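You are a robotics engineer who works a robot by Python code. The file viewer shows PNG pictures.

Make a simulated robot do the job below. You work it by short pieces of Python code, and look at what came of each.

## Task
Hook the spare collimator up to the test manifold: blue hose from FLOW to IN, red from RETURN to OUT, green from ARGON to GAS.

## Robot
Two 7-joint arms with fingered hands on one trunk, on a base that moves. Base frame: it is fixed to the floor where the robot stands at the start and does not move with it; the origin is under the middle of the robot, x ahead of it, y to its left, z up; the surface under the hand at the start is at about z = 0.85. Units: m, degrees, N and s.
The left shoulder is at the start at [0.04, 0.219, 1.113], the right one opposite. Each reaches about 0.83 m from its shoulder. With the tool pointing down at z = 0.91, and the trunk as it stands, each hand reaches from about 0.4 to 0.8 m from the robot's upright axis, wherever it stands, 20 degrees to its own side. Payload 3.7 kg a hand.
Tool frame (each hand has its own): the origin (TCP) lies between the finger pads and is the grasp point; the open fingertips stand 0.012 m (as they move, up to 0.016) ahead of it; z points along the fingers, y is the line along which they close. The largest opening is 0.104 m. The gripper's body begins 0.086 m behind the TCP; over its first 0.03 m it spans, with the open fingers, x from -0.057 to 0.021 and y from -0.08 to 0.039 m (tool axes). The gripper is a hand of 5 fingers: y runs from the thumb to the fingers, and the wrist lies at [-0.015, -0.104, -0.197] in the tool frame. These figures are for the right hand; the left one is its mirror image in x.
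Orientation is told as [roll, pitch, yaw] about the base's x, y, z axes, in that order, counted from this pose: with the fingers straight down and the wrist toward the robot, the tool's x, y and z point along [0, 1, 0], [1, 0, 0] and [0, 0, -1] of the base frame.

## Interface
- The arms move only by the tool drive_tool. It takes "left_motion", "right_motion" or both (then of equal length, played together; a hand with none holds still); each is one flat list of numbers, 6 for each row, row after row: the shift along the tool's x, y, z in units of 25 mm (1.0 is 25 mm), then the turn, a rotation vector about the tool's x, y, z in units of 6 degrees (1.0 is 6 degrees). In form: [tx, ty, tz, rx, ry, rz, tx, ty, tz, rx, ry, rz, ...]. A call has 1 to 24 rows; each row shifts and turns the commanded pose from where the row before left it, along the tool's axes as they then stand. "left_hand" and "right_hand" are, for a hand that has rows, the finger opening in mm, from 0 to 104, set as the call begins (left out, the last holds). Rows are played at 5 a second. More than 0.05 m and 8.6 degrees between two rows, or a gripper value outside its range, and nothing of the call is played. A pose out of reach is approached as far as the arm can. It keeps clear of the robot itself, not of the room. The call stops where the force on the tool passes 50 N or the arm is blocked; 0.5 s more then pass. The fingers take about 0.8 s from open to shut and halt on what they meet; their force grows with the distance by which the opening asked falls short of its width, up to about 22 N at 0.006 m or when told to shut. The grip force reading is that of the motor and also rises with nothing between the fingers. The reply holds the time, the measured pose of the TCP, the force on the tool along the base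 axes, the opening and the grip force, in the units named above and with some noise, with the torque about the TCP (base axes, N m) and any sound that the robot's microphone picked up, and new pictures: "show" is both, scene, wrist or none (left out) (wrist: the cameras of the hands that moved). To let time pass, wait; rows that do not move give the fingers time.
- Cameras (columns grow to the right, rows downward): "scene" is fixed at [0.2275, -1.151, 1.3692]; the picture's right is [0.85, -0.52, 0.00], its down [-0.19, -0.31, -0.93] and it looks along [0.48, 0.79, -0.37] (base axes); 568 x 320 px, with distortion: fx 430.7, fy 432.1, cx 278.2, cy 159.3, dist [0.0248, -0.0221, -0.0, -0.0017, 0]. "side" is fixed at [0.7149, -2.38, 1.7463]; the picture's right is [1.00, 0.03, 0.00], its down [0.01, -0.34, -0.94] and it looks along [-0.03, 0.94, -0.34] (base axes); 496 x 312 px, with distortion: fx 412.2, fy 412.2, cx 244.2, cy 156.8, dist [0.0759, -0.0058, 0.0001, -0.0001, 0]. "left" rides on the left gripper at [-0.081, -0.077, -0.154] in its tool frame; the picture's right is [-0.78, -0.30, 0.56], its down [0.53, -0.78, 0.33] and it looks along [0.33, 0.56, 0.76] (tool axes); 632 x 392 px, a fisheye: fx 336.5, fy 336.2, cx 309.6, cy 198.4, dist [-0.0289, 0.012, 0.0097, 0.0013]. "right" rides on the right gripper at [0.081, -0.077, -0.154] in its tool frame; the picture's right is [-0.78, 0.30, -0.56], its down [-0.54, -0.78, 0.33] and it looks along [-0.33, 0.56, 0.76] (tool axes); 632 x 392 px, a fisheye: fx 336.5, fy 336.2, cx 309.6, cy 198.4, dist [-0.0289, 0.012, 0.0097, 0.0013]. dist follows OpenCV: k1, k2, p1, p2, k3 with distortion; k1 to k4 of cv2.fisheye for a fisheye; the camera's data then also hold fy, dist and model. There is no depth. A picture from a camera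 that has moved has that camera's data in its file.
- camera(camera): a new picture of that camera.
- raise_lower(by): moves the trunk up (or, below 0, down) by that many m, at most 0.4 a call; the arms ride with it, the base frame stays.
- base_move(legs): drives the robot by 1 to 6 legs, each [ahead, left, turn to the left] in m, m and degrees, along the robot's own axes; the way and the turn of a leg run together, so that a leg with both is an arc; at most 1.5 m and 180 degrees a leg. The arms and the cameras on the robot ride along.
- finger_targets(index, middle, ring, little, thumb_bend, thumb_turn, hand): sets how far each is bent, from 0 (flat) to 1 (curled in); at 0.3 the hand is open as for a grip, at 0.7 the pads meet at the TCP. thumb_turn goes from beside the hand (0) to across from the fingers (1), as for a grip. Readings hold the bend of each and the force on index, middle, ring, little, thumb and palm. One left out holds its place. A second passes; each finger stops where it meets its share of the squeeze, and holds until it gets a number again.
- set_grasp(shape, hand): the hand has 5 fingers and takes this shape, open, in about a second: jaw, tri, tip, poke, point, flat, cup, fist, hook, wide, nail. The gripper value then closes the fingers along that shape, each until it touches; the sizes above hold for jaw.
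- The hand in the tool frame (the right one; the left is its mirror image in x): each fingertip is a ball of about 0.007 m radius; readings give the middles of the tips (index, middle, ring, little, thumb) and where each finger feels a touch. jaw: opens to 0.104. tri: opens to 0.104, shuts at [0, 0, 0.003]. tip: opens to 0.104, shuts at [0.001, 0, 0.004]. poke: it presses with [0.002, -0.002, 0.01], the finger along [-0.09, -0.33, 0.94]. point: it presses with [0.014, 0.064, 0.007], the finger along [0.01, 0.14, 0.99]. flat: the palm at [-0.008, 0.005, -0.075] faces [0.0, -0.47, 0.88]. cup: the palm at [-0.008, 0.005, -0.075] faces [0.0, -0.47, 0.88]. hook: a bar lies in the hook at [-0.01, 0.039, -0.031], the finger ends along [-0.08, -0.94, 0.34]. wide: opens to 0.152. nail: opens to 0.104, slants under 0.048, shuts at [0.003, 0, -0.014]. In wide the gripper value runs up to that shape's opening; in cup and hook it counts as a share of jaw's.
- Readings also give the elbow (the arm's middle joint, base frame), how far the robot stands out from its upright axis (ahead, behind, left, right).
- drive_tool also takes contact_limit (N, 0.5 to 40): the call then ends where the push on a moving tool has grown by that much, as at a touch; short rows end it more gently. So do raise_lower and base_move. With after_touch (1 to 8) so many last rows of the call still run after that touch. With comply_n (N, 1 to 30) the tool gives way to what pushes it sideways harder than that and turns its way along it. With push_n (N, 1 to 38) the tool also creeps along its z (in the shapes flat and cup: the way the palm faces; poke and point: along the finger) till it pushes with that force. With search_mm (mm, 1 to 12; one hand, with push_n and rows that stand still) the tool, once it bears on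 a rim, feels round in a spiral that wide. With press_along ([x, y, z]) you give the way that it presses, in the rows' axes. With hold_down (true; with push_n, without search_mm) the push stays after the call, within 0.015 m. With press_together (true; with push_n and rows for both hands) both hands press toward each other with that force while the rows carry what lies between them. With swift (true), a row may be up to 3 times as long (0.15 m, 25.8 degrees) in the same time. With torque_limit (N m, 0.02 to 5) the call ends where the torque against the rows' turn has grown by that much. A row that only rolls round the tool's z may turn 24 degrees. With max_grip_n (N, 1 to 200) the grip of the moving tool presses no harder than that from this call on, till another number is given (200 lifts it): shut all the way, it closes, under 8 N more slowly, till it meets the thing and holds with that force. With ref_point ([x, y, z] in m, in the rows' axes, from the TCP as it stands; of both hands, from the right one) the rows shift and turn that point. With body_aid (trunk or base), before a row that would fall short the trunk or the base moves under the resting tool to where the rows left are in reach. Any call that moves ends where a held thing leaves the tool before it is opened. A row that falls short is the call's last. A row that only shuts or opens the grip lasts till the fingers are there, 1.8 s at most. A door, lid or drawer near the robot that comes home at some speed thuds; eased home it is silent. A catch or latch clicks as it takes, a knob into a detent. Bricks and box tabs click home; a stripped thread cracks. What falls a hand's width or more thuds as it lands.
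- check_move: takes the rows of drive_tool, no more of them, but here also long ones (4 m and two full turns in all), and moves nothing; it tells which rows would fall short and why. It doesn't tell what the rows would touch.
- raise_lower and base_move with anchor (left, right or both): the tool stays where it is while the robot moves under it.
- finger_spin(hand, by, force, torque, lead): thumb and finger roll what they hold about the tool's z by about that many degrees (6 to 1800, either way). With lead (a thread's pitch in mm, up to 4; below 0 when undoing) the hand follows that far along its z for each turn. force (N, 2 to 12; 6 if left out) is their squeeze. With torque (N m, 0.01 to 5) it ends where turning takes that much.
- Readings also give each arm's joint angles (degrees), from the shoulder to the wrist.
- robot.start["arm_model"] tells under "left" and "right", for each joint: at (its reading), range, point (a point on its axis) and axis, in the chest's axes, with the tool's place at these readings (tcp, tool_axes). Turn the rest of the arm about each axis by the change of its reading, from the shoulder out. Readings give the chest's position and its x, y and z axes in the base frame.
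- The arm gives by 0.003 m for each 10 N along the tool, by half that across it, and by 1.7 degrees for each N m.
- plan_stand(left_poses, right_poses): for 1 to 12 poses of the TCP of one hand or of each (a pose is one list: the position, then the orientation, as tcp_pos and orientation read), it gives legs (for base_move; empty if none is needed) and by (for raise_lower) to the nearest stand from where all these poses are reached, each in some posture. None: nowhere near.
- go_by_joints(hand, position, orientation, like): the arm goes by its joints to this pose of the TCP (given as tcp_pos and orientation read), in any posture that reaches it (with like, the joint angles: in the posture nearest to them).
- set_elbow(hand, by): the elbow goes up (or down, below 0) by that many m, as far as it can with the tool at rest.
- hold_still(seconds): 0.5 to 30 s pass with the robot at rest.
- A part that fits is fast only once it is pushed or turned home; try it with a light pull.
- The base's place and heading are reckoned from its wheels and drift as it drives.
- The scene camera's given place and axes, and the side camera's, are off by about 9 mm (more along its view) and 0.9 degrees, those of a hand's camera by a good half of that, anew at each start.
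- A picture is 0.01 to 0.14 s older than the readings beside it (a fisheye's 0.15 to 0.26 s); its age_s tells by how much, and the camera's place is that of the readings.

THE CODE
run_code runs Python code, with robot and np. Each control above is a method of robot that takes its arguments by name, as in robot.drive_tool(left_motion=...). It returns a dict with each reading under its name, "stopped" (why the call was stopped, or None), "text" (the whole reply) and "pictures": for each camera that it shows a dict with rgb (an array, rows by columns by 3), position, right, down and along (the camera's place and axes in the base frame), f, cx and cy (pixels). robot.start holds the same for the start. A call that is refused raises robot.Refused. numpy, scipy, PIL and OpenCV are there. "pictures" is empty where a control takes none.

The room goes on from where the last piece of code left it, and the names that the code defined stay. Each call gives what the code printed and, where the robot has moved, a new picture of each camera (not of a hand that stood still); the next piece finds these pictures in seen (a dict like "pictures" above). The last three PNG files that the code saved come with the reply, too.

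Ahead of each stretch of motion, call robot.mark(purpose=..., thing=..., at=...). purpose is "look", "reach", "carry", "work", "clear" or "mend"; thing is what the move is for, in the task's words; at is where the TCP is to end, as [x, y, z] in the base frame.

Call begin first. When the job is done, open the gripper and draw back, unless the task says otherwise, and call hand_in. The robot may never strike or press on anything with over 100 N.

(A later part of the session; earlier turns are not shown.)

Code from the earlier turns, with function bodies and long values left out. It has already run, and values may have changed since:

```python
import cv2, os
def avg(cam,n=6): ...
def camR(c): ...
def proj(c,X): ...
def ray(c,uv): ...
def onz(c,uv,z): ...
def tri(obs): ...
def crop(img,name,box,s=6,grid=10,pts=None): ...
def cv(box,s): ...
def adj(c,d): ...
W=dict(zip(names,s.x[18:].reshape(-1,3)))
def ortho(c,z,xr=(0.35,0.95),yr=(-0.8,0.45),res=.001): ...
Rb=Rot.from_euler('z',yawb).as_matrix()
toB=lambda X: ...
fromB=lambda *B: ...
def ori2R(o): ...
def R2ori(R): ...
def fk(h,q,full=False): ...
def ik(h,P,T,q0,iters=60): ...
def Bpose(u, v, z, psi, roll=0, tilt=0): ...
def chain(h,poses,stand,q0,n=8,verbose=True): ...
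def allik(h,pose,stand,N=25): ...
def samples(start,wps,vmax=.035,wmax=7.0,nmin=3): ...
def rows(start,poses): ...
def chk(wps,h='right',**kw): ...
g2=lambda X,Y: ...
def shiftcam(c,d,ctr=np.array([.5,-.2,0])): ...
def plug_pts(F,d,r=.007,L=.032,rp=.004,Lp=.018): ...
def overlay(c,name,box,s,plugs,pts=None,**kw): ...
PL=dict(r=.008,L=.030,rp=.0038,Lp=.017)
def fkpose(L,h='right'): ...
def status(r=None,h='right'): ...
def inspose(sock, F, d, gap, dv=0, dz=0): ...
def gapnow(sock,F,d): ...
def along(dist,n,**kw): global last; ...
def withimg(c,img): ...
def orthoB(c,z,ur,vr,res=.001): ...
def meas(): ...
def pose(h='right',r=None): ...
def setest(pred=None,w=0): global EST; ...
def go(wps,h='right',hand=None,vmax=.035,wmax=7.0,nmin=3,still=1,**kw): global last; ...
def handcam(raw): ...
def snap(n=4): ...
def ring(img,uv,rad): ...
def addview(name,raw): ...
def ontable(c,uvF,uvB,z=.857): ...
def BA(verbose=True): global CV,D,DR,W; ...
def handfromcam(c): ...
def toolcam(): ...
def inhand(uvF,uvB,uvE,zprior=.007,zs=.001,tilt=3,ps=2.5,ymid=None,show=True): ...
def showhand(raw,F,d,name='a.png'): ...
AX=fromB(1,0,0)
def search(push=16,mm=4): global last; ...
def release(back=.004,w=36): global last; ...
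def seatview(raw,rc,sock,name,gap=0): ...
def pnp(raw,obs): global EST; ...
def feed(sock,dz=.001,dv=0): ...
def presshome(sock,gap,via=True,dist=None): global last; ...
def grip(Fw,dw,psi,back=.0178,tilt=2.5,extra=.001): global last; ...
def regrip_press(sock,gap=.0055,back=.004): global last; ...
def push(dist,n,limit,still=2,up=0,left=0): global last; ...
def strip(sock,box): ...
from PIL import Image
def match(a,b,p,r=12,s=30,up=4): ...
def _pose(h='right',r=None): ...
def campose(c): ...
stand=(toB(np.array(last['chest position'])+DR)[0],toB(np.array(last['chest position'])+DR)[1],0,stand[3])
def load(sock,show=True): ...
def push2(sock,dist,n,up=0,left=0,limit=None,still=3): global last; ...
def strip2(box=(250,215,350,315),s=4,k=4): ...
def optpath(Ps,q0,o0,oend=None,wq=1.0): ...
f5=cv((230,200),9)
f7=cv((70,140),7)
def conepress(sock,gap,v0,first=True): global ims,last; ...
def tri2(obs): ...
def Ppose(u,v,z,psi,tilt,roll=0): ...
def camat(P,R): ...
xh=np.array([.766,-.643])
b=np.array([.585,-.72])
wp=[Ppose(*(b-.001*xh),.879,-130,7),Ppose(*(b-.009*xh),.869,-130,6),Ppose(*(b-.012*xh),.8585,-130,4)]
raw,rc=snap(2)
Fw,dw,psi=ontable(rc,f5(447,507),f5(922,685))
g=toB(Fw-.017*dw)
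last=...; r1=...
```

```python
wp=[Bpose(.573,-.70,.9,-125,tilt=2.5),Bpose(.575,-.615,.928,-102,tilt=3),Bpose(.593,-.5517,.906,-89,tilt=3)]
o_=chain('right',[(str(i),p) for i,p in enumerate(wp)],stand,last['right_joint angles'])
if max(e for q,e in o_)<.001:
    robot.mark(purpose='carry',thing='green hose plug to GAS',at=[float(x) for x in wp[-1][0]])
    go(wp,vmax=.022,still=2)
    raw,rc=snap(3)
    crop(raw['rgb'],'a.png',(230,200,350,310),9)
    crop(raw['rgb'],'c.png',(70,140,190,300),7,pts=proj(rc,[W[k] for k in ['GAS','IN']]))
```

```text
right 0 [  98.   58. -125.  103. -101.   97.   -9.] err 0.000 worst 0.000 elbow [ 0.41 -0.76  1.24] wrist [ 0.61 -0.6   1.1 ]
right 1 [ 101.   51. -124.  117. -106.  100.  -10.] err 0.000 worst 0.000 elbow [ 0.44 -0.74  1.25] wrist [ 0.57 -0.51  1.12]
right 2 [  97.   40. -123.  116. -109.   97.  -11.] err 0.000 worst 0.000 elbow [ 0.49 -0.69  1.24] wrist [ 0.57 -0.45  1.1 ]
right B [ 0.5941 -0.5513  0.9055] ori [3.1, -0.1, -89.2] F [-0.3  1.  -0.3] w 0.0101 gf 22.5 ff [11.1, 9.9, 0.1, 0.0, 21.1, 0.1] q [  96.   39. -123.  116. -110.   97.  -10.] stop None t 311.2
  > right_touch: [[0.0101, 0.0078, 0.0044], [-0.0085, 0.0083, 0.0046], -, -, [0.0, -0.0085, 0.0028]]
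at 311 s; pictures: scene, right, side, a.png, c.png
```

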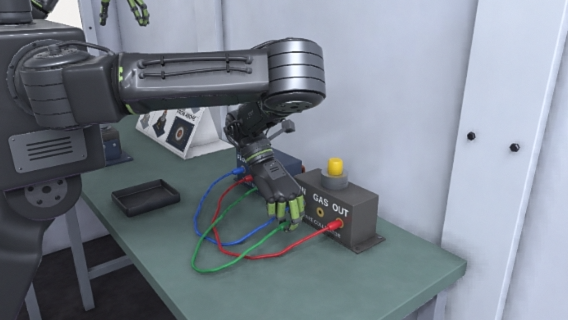

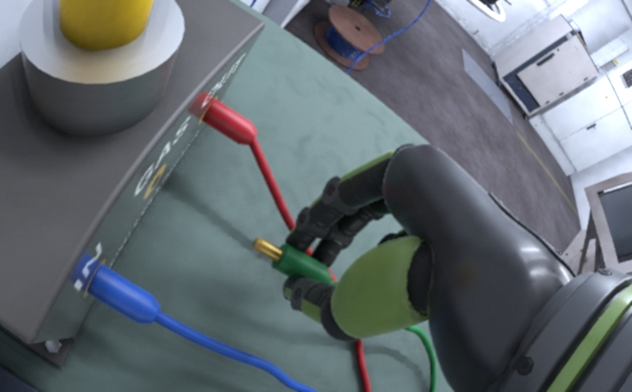

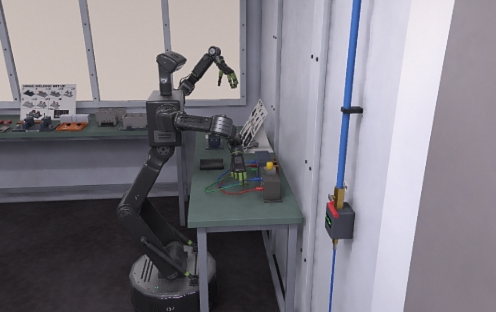

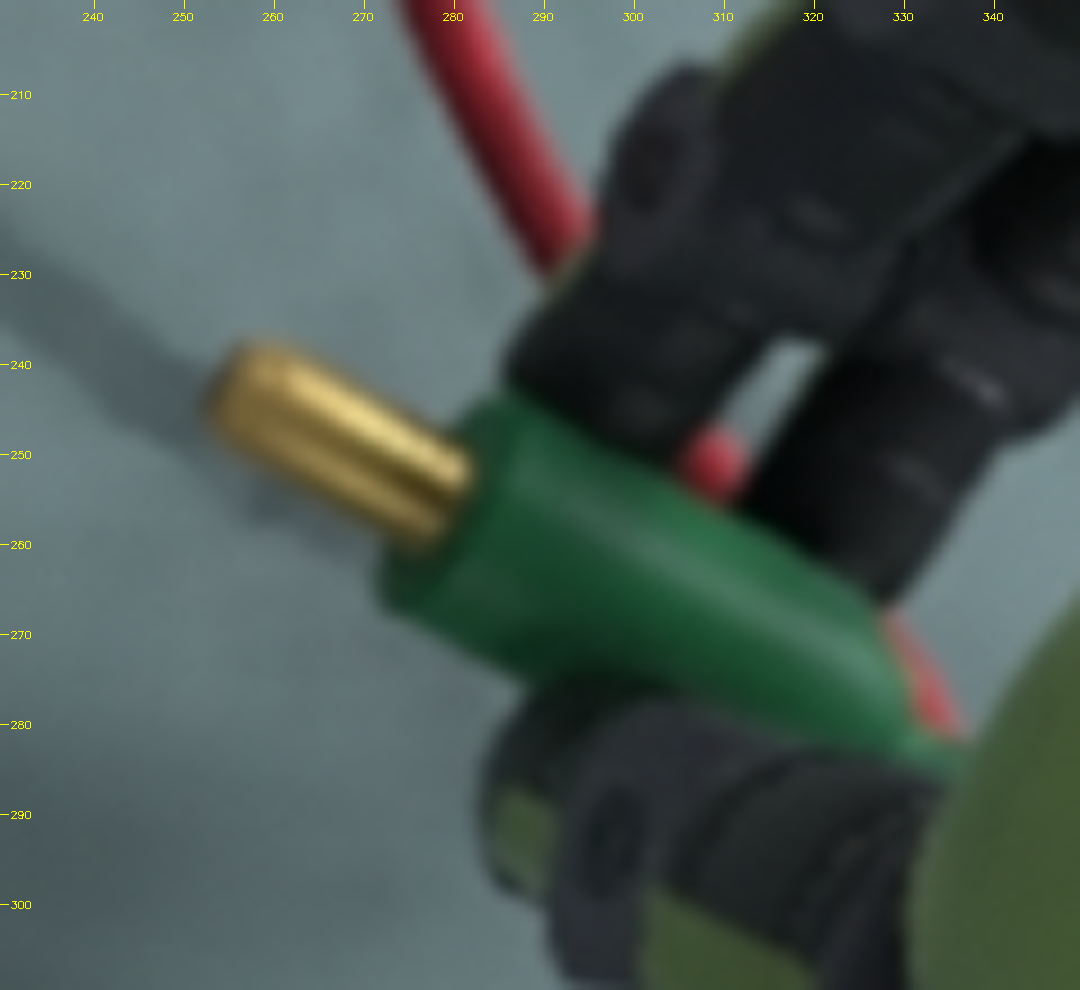

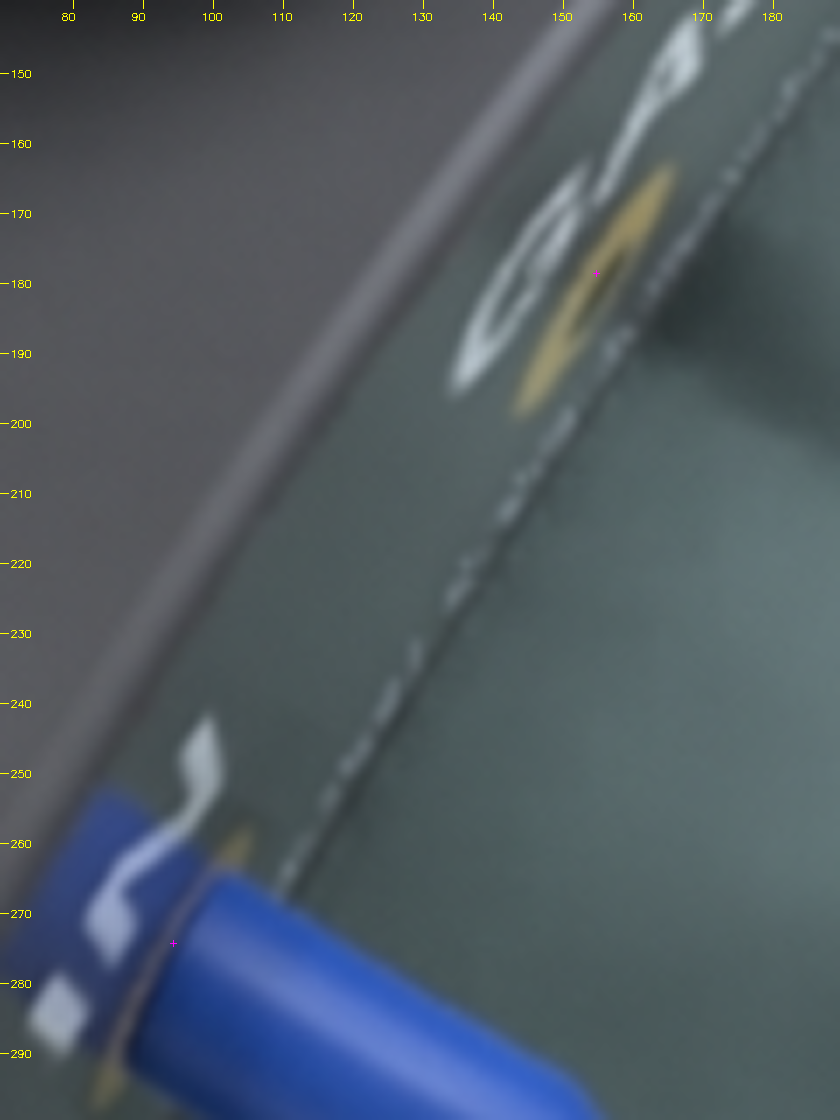

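```python
rc=pnp(raw,[('GAS',f7(594.5,291),.4),('IN',f7(175,965),.8)])
ft=np.array(last['right_fingertips']); ym=((ft[0,1]+ft[1,1])/2+ft[4,1])/2; print(ft[[0,1,4]],ym)
F_,d_=inhand(f5(448,507),f5(262,397),f5(920,742),zprior=.0045,tilt=2.5,ps=2,ymid=ym)
showhand(raw,F_,d_,'a.png')
P,R=inspose('GAS',F_,d_,.006); print(toB(P),R2ori(Rb.T@R))
```

```text
pnp shift [ 0.0007 -0.0011  0.0004] [ 0.1 -0.1 -0.2 -0.4 -0.  -1.3  0.1  0.4  0.   0.3]
[[ 0.0096  0.0121  0.0041]
 [-0.0093  0.0123  0.0041]
 [ 0.0007 -0.0134  0.0031]] -0.0006000000000000007
front [ 0.0169 -0.0006  0.005 ] yaw -1.3 pitch 3.7 tip [ 0.0339 -0.001   0.0061] [ 0.  -0.9  0.3  0.8 -0.6  0.2 -0.4  0.6  0.3]
[ 0.6679 -0.5519  0.9016] [  3.67048483   0.         -91.24829307]
at 311 s; pictures: a.png
```

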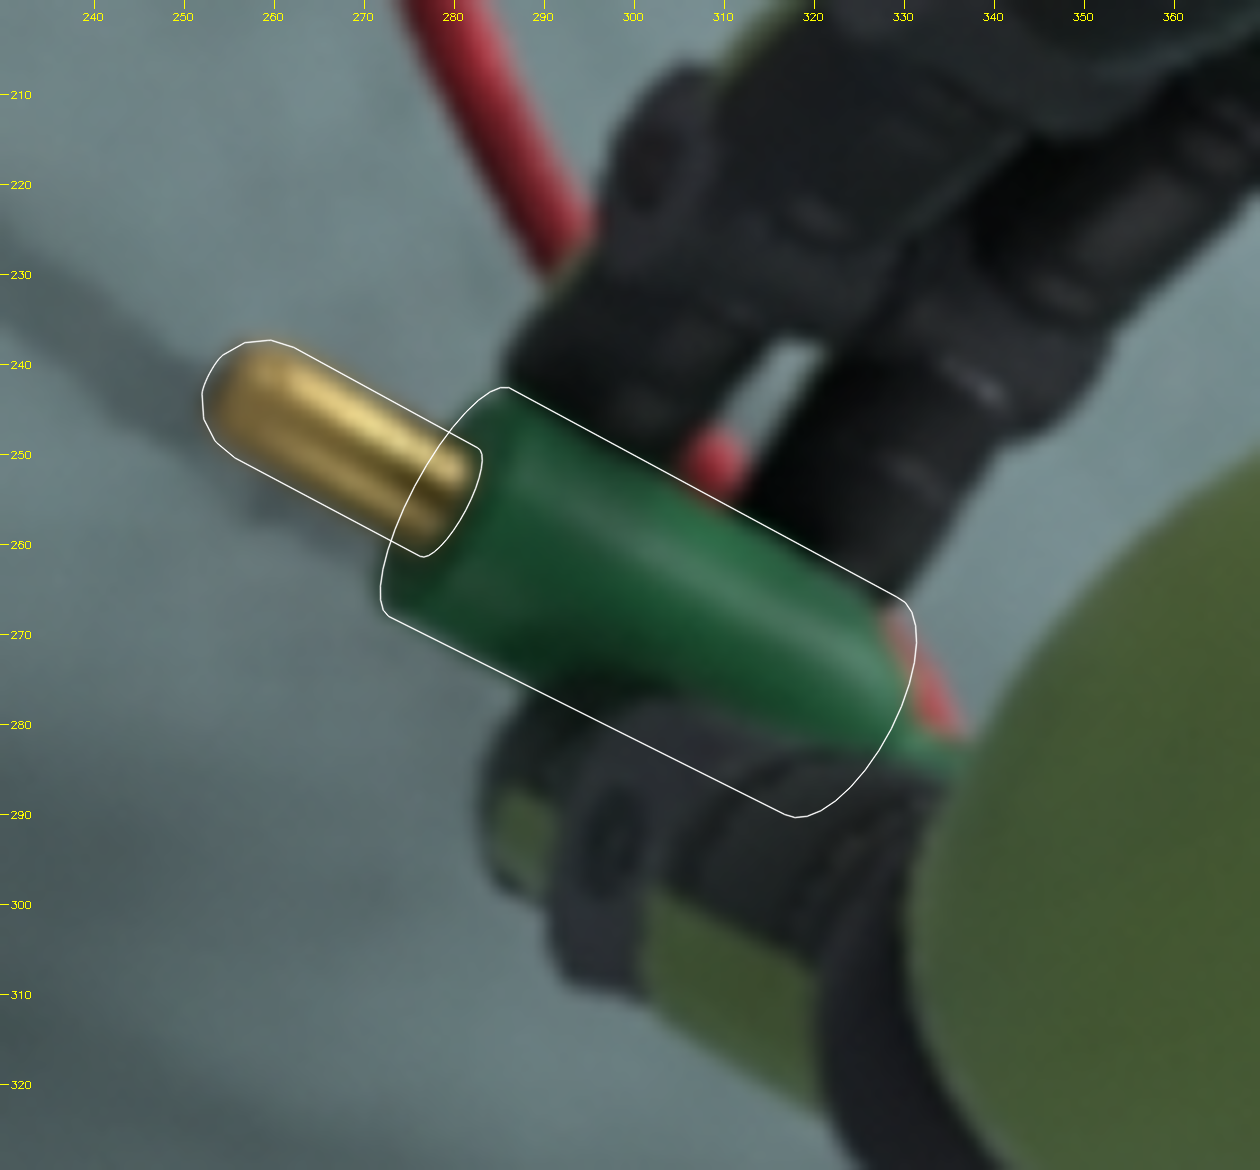

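```python
feed('GAS',dz=.0007,dv=.0008)
r1=avg('right',1); crop(r1['rgb'],'a.png',(230,200,350,310),6)
```

```text
right B [ 0.6506 -0.5499  0.9018] ori [3.7, 0.2, -91.0] F [-0.7  0.2  0.1] w 0.0098 gf 21.8 ff [11.0, 9.9, 0.1, 0.0, 20.9, 0.1] q [  95.   35. -121.  103. -108.   95.  -17.] stop None t 312.8
  > right_touch: [[0.0079, 0.008, 0.0038], [-0.0085, 0.0077, 0.004], -, -, [0.0005, -0.0085, 0.0035]]
front rel socket [-0.0233  0.0021  0.0001] tip [-0.0063  0.0022  0.0002]
right B [ 0.663  -0.5511  0.9015] ori [3.5, 0.1, -91.0] F [-1.1  1.   0.5] w 0.0098 gf 22.2 ff [11.7, 9.8, 0.1, 0.1, 21.3, 0.0] q [  95.   34. -121.   99. -108.   94.  -20.] stop stopped in row 8 (right hand): the force on the tool changed by as much as was asked; the commanded pose now lies on the row's line, as far along as the tool got t 314.9
  > right_touch: [[0.0075, 0.0065, 0.0034], [-0.0087, 0.0077, 0.0046], -, -, [0.0, -0.0079, 0.0029]]
front rel socket [-0.0109  0.0009 -0.0002] tip [ 0.0061  0.001  -0.0003]
at 315 s; pictures: scene, right, side, a.png
```

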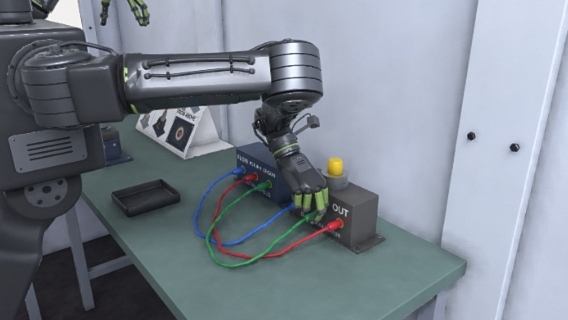

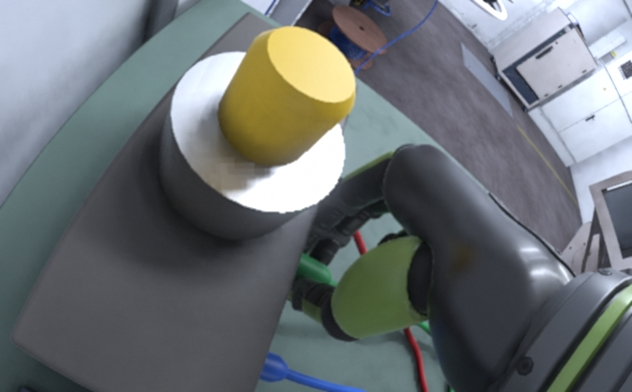

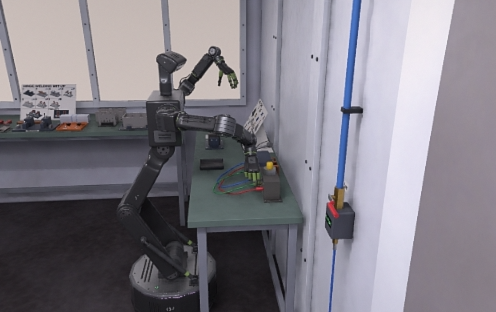

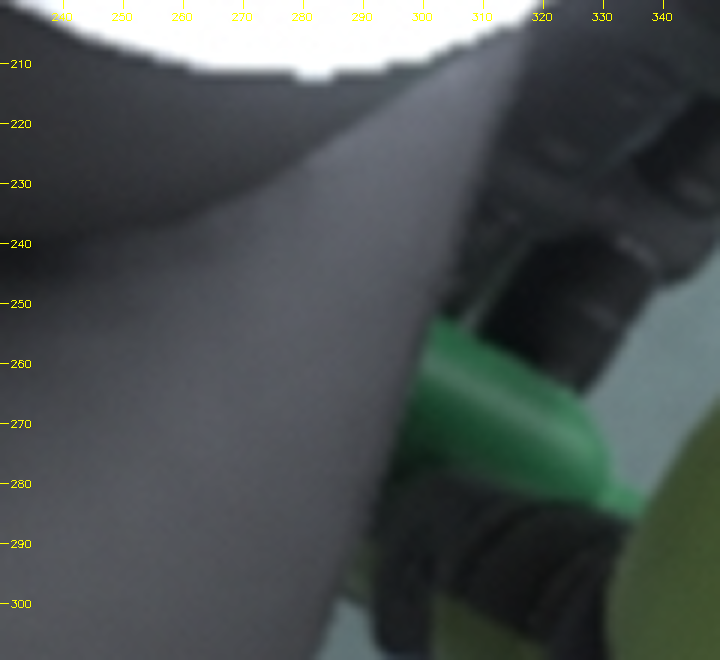

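```python
ims=[]
F,M=push2('GAS',.0125,5,left=.0003,up=.0002,limit=11,still=2); gapnow('GAS',F_,d_)
strip2(k=1,s=6)
```

```text
right B [ 0.6681 -0.551   0.9034] ori [2.8, -0.1, -91.1] F [-4.4 -0.8  2. ] w 0.0098 gf 22.0 ff [11.5, 10.9, 0.0, 0.0, 22.0, 0.1] q [  94.   34. -121.   97. -108.   95.  -22.] stop stopped in row 6 (right hand): the force on the tool changed by as much as was asked; the commanded pose now lies on the row's line, as far along as the tool got t 316.7
  > right_touch: [[0.008, 0.0066, 0.0045], [-0.0096, 0.0083, 0.0034], -, -, [-0.0002, -0.0079, 0.0031]]
F [-4.4 -0.8  2. ] Mtcp [-0.   -0.02 -0.02] Msock [0.   0.01 0.01] tips [[8.2, 12.1, 4.2], [-8.6, 12.0, 4.4], [-0.4, -13.2, 2.6]]
front rel socket [-0.0059  0.001   0.0015] tip [0.0111 0.001  0.0012]
at 317 s; pictures: scene, right, side, a.png
```

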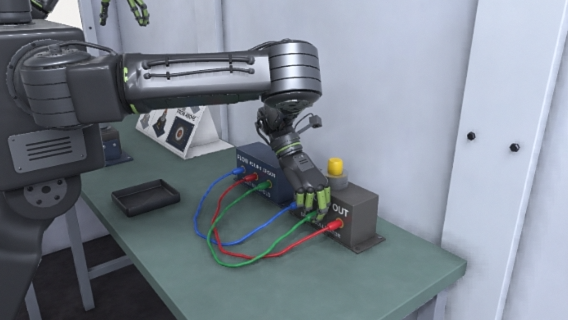

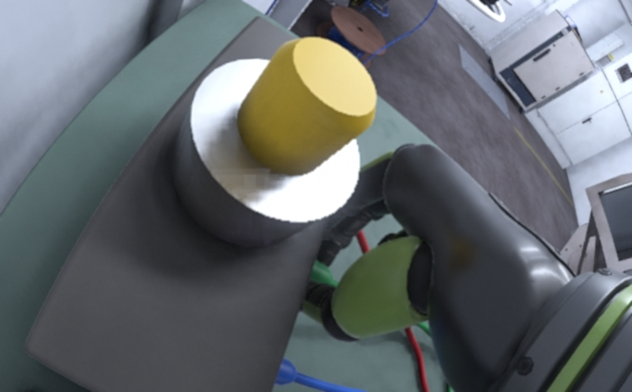

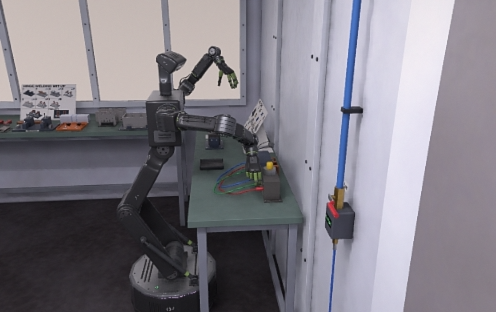

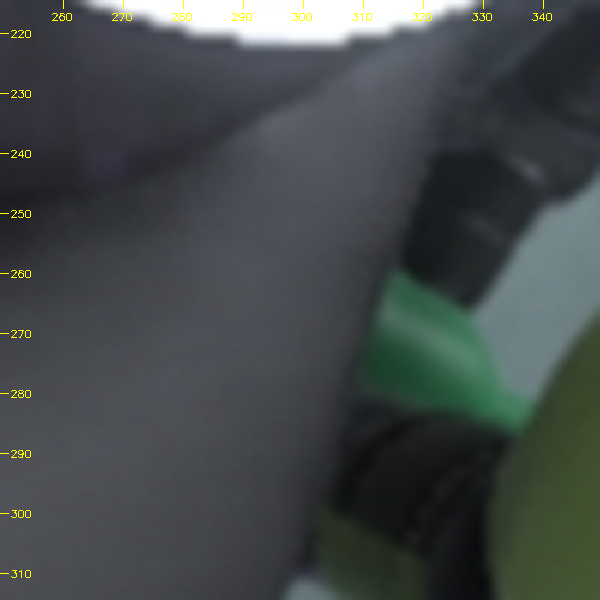

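```python
conepress('GAS',.0058,-.551)
```

```text
right B [ 0.6659 -0.5512  0.9021] ori [2.9, -0.1, -91.0] F [-0.5 -0.2 -0.9] w 0.0249 gf 0.0 ff [0.0, 0.0, 0.0, 0.0, 0.0, 0.0] q [  94.   34. -121.   98. -108.   94.  -21.] stop None t 317.5
right B [ 0.6522 -0.5509  0.9011] ori [2.6, 0.2, -90.1] F [ 0.   0.3 -0.2] w 0.0336 gf 0.1 ff [0.0, 0.0, 0.0, 0.1, 0.2, 0.1] q [  95.   35. -121.  101. -108.   95.  -20.] stop None t 318.6
at 319 s; pictures: scene, right, side, b.png
```

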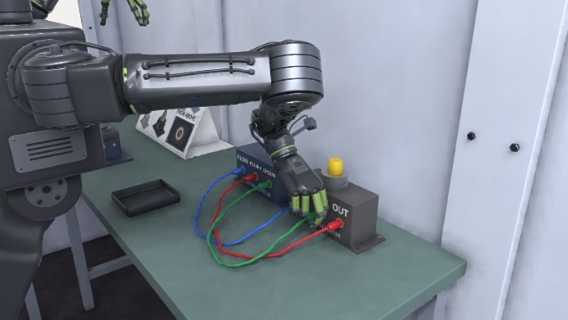

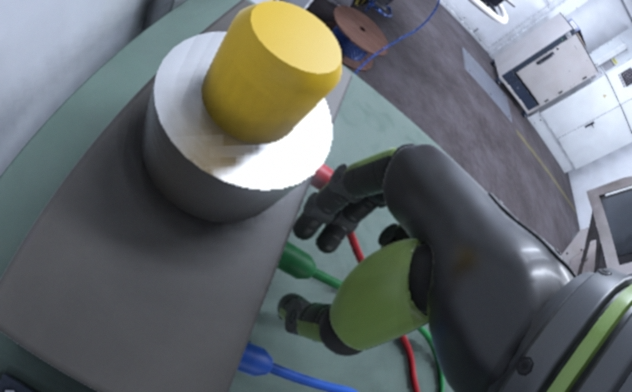

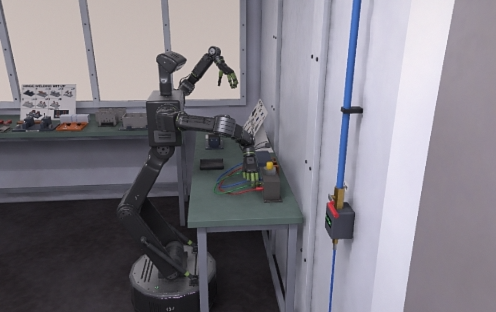

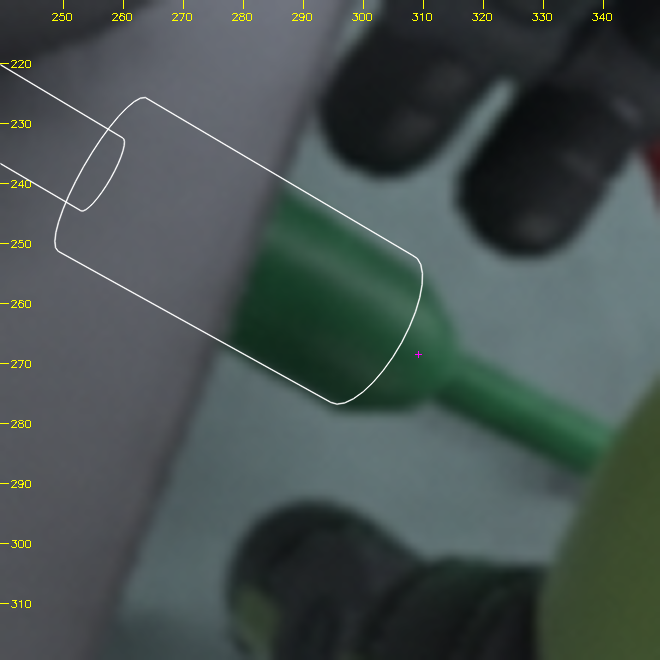

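```python
P,R=pose(); t=R.T@fromB(-.002,.0003,0)/.025
last=robot.drive_tool(right_motion=[float(x) for x in t]+[0.]*3+[0.]*18,right_hand=0); setest(); status(); load('GAS')
ims.append(avg('right',1))
F,M=push2('GAS',.0215,7,left=.0003,up=.0005,limit=28,still=2)
strip2()
raw,rc=snap(3)
overlay(rc,'b.png',(260,220,350,310),9,[(W['GAS'],AX)],proj(rc,[W['GAS']-.0355*AX]+[fromB(.6912,-.5517+d,.95) for d in (-.01,0,.01,.02)]),**PL)
```

```text
right B [ 0.6504 -0.551   0.9012] ori [2.5, 0.2, -90.1] F [0.4 0.1 0.3] w 0.0115 gf 0.2 ff [0.6, 0.1, 0.1, 0.1, 0.8, 0.0] q [  95.   35. -121.  102. -108.   95.  -20.] stop None t 319.9
  > right_touch: [[0.0088, 0.0075, 0.0041], -, -, -, [0.0028, -0.0065, 0.0027]]
F [-0.4 -0.1  0.4] Mtcp [ 0.01  0.01 -0.01] Msock [ 0.01  0.03 -0.  ] tips [[8.8, 14.4, 4.3], [-9.3, 10.8, 4.5], [-0.4, -13.6, 3.4]]
right B [ 0.6642 -0.5501  0.9004] ori [1.7, -0.0, -90.4] F [-14.9  -3.   -0.3] w 0.0053 gf 21.8 ff [9.3, 16.9, 0.0, 0.0, 21.1, 0.1] q [  94.   34. -120.   97. -107.   95.  -23.] stop None t 321.9
  > right_touch: [[0.0078, 0.0073, 0.0025], [-0.0069, 0.0042, 0.0033], -, -, [-0.0019, -0.0084, 0.0017]]
F [-13.6  -2.9  -0.1] Mtcp [-0.01  0.04 -0.05] Msock [0.   0.   0.06] tips [[7.6, 10.4, 4.5], [-9.4, 7.5, 4.8], [-3.6, -12.6, 2.0]]
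at 322 s; pictures: scene, right, side, a.png, b.png
```

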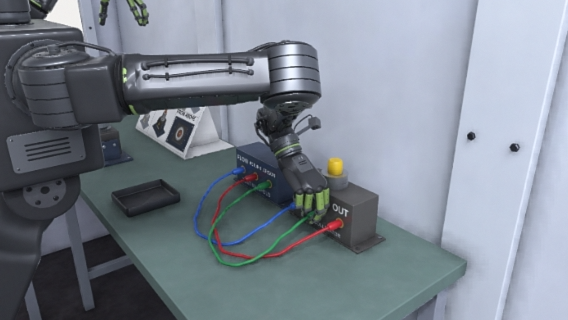

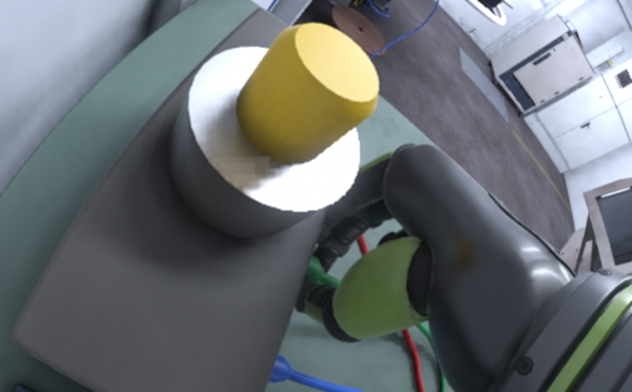

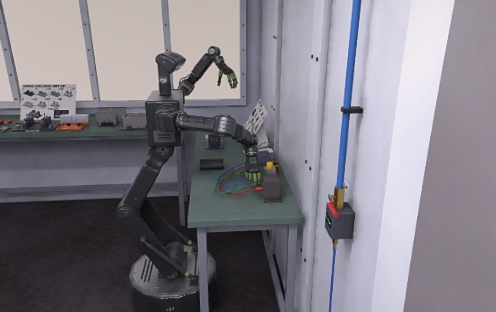

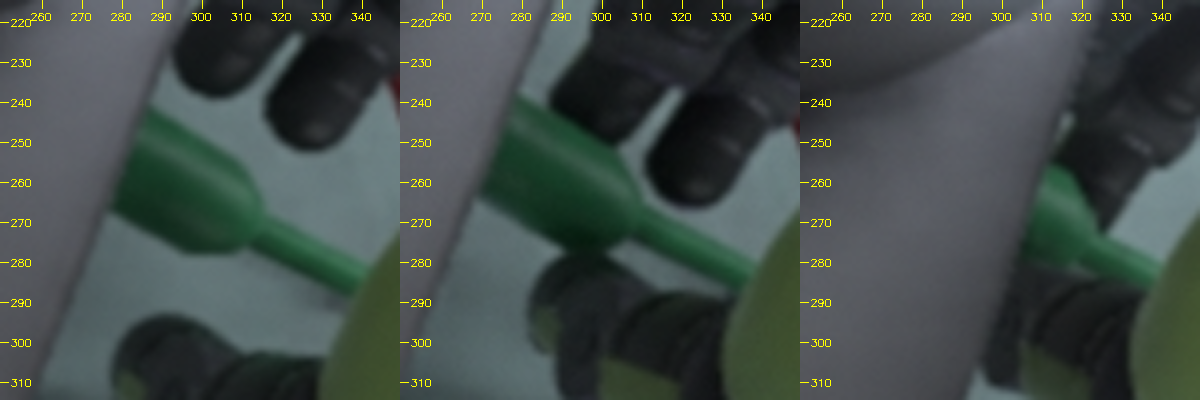

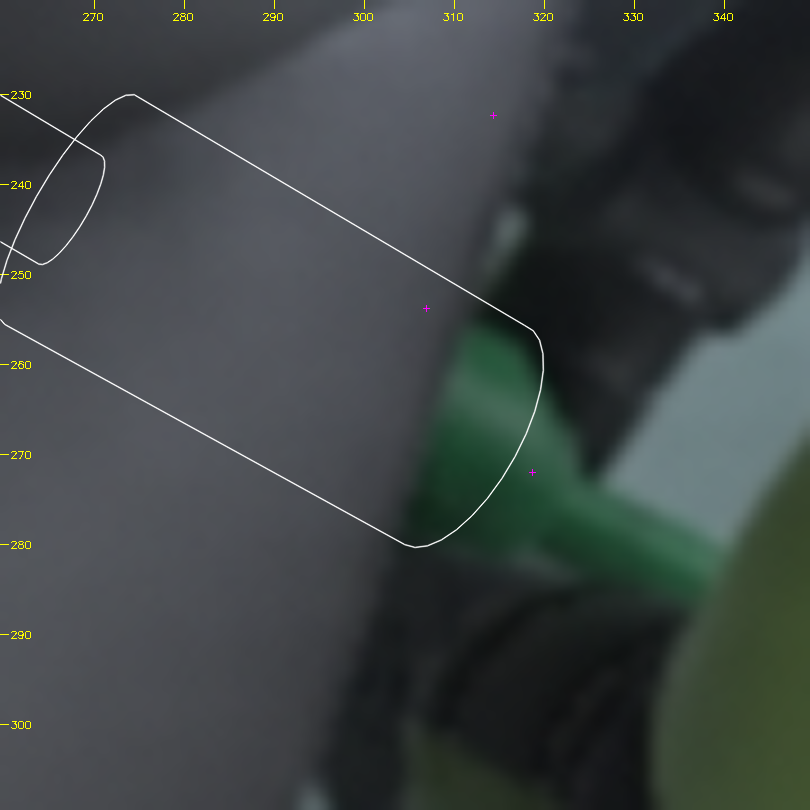

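```python
F,M=push2('GAS',.006,3,left=-.0005,limit=11,still=2)
raw,rc=snap(3)
overlay(rc,'b.png',(260,220,350,310),9,[(W['GAS'],AX)],proj(rc,[W['GAS']-.0355*AX]+[fromB(.6912,-.5517+d,.95) for d in (-.01,0,.01,.02)]),**PL)
```

```text
right B [ 0.6662 -0.5515  0.9001] ori [1.4, -0.0, -90.5] F [-23.5  -1.6   2.2] w 0.005 gf 22.0 ff [10.3, 17.7, 0.1, 0.0, 22.7, 0.0] q [  94.   33. -120.   96. -107.   94.  -24.] stop None t 323.1
  > right_touch: [[0.0089, 0.0069, 0.0021], [-0.0072, 0.004, 0.0035], -, -, [-0.0028, -0.009, 0.0019]]
F [-23.4  -1.8   2.2] Mtcp [ 0.06  0.06 -0.13] Msock [ 0.06  0.07 -0.07] tips [[8.8, 11.1, 3.8], [-9.4, 7.5, 4.8], [-3.6, -12.6, 2.0]]
at 323 s; pictures: scene, side, b.png
```

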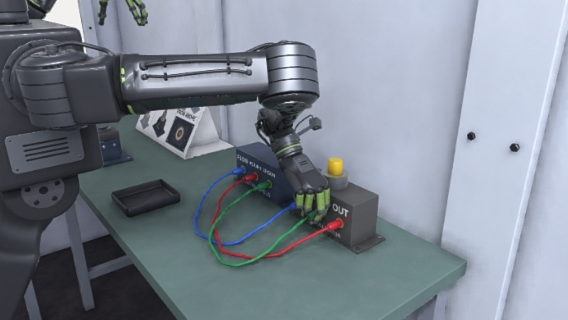

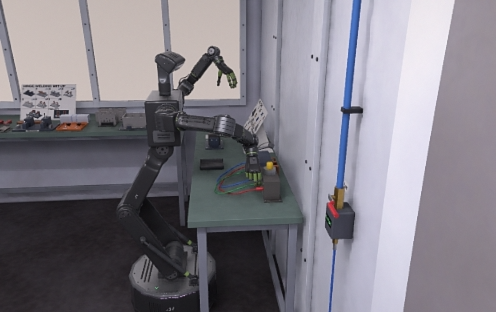

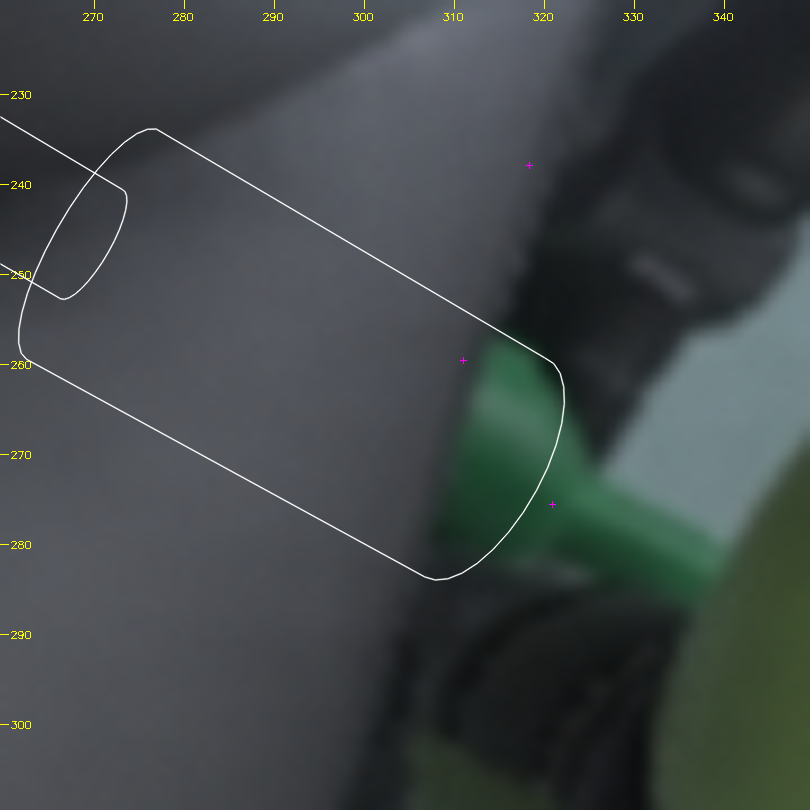

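```python
wp=[Bpose(.648,-.551,.93,-90,tilt=2.5),Bpose(.603,-.535,.968,-84,tilt=3)]
robot.mark(purpose='clear',thing='green hose plug in GAS',at=[float(x) for x in wp[-1][0]])
P,R=pose(); t=R.T@(-AX*.0072+fromB(0,0,.0004))/.025
last=robot.drive_tool(right_motion=[float(x) for x in list(t)+[0,0,0]]*2); setest(); status()
last=robot.drive_tool(right_motion=[0.]*12,right_hand=34); setest(); status()
if last['right_grip_width']>.028:
    go(wp,vmax=.022,still=2)
    raw,rc=snap(6); seatview(raw,rc,'GAS','a.png'); seatview(raw,rc,'OUT','b.png'); seatview(raw,rc,'IN','c.png')
```

```text
right B [ 0.6633 -0.5511  0.9013] ori [2.3, 0.1, -90.1] F [-4.3 -2.   0.2] w 0.0049 gf 21.7 ff [11.1, 12.0, 0.0, 0.1, 21.1, 0.0] q [  94.   34. -120.   99. -108.   95.  -22.] stop None t 323.9
  > right_touch: [[0.0103, 0.0067, 0.0019], [-0.0062, 0.0033, 0.0028], -, -, [-0.0018, -0.0084, 0.0027]]
right B [ 0.6623 -0.5516  0.9004] ori [2.3, 0.0, -90.2] F [ 0.  -0.6 -0.6] w 0.0348 gf 0.1 ff [0.0, 0.0, 0.0, 0.0, 0.0, 0.0] q [  94.   34. -120.   99. -108.   95.  -22.] stop None t 325.4
right B [ 0.6033 -0.5354  0.9682] ori [3.0, -0.1, -84.1] F [ 0.6 -0.1 -0.7] w 0.0348 gf 0.2 ff [0.0, 0.0, 0.0, 0.1, 0.1, 0.0] q [ 103.   40. -118.  119. -105.  103.  -17.] stop None t 328.1
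at 328 s; pictures: scene, right, left, side, a.png, b.png, c.png
```

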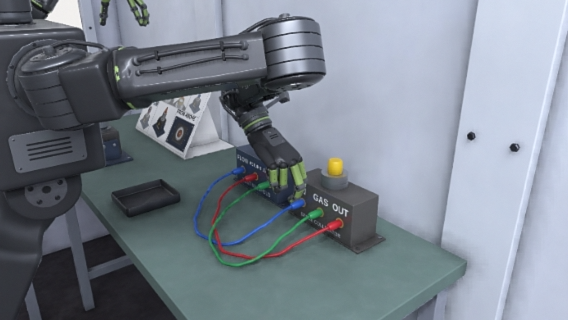

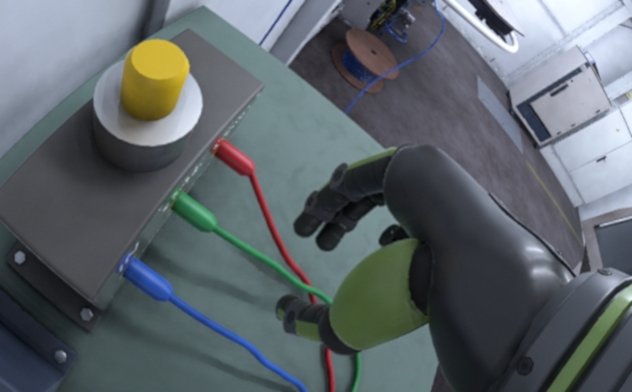

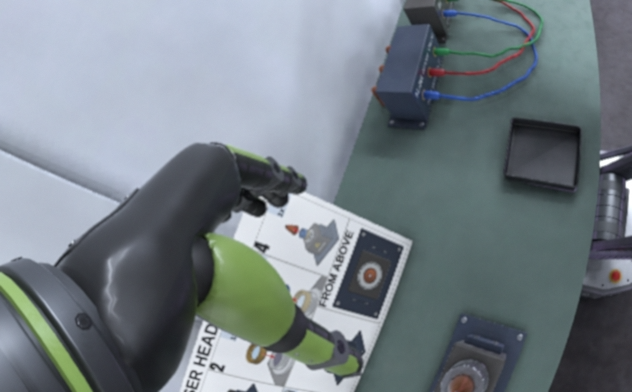

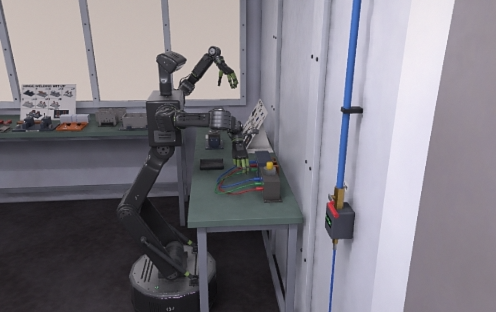

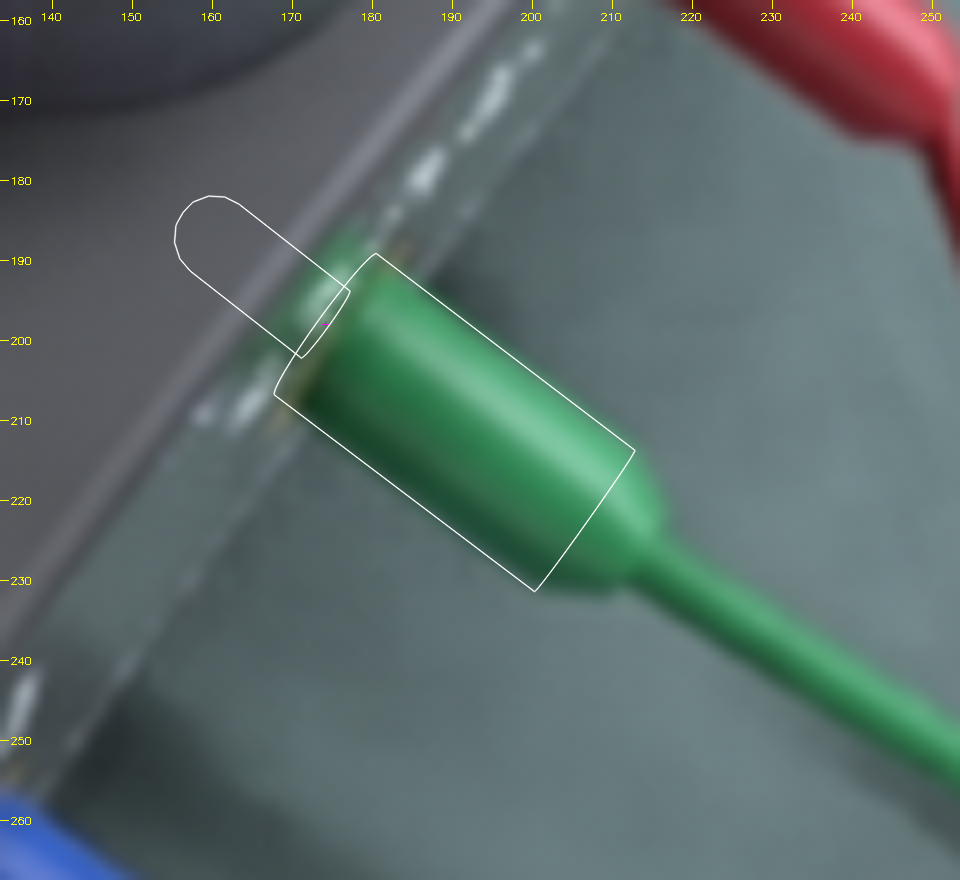

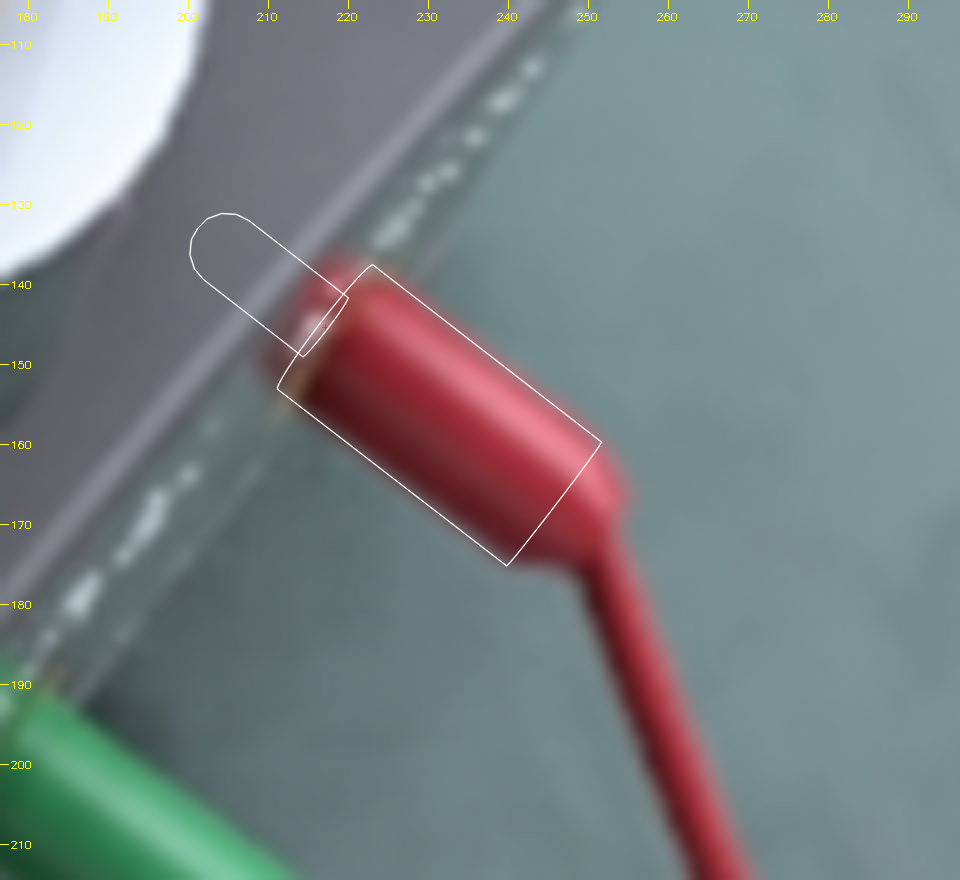

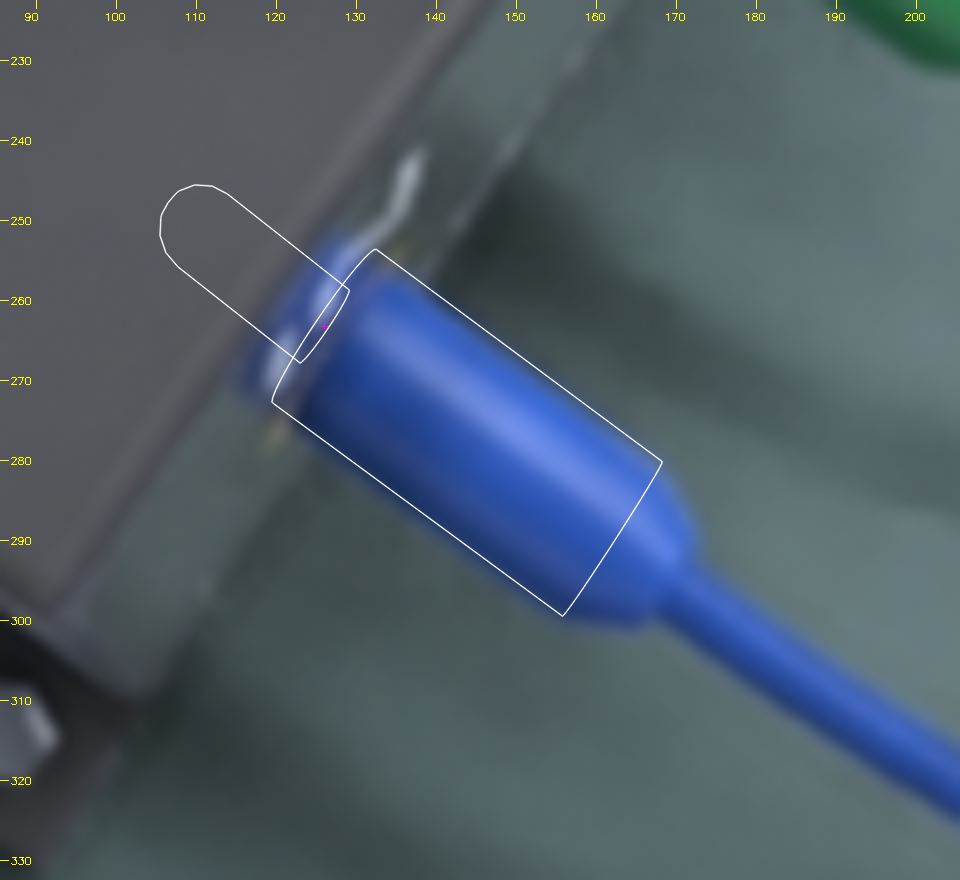

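```python
wp=[Bpose(.575,-.43,1.07,-56,roll=10,tilt=3)]
o_=chain('right',[('end',wp[0])],stand,last['right_joint angles'])
t=robot.check_move(right_motion=rows(pose(),samples(pose(),wp,vmax=.03)))['text']; print(t)
if t.startswith('every row'):
    robot.mark(purpose='clear',thing='the three hoses, all plugged in',at=[float(x) for x in wp[0][0]])
    go(wp,vmax=.028,hand=104,still=3)
    raw,rc=snap(8)
    Image.fromarray(cv2.resize(raw['rgb'],None,fx=2,fy=2,interpolation=cv2.INTER_CUBIC)).save('r.png')
    p=proj(rc,W['RETURN'])[0].astype(int); print(p)
    x0,y0=max(0,p[0]-75),max(0,p[1]-65)
    overlay(rc,'a.png',(x0,y0,x0+170,min(392,y0+140)),7,[(W[k],AX) for k in ['FLOW','RETURN','ARGON']],**PL)
    sc=avg('scene',8); crop(sc['rgb'],'s.png',(170,120,400,290),6,grid=0)
```

```text
right end [ 114.   37. -103.  127.  -92.  100.  -37.] err 0.000 worst 0.000 elbow [ 0.48 -0.68  1.33] wrist [ 0.52 -0.39  1.28]
every row is in reach
right fingertips at the last pose, as now bent (base frame): [[0.639, -0.381, 1.063], [0.625, -0.393, 1.062], [0.597, -0.39, 1.125], [0.588, -0.398, 1.131], [0.6, -0.351, 1.072]]
right B [ 0.5757 -0.4299  1.0705] ori [3.4, 10.1, -55.3] F [ 0.8 -0.4  0.5] w 0.0993 gf 0.0 ff [0.0, 0.0, 0.0, 0.0, 0.1, 0.0] q [ 114.   37. -103.  128.  -93.   99.  -36.] stop None t 330.2
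[ 76 221]
at 330 s; pictures: scene, right, side, r.png, a.png, s.png
```

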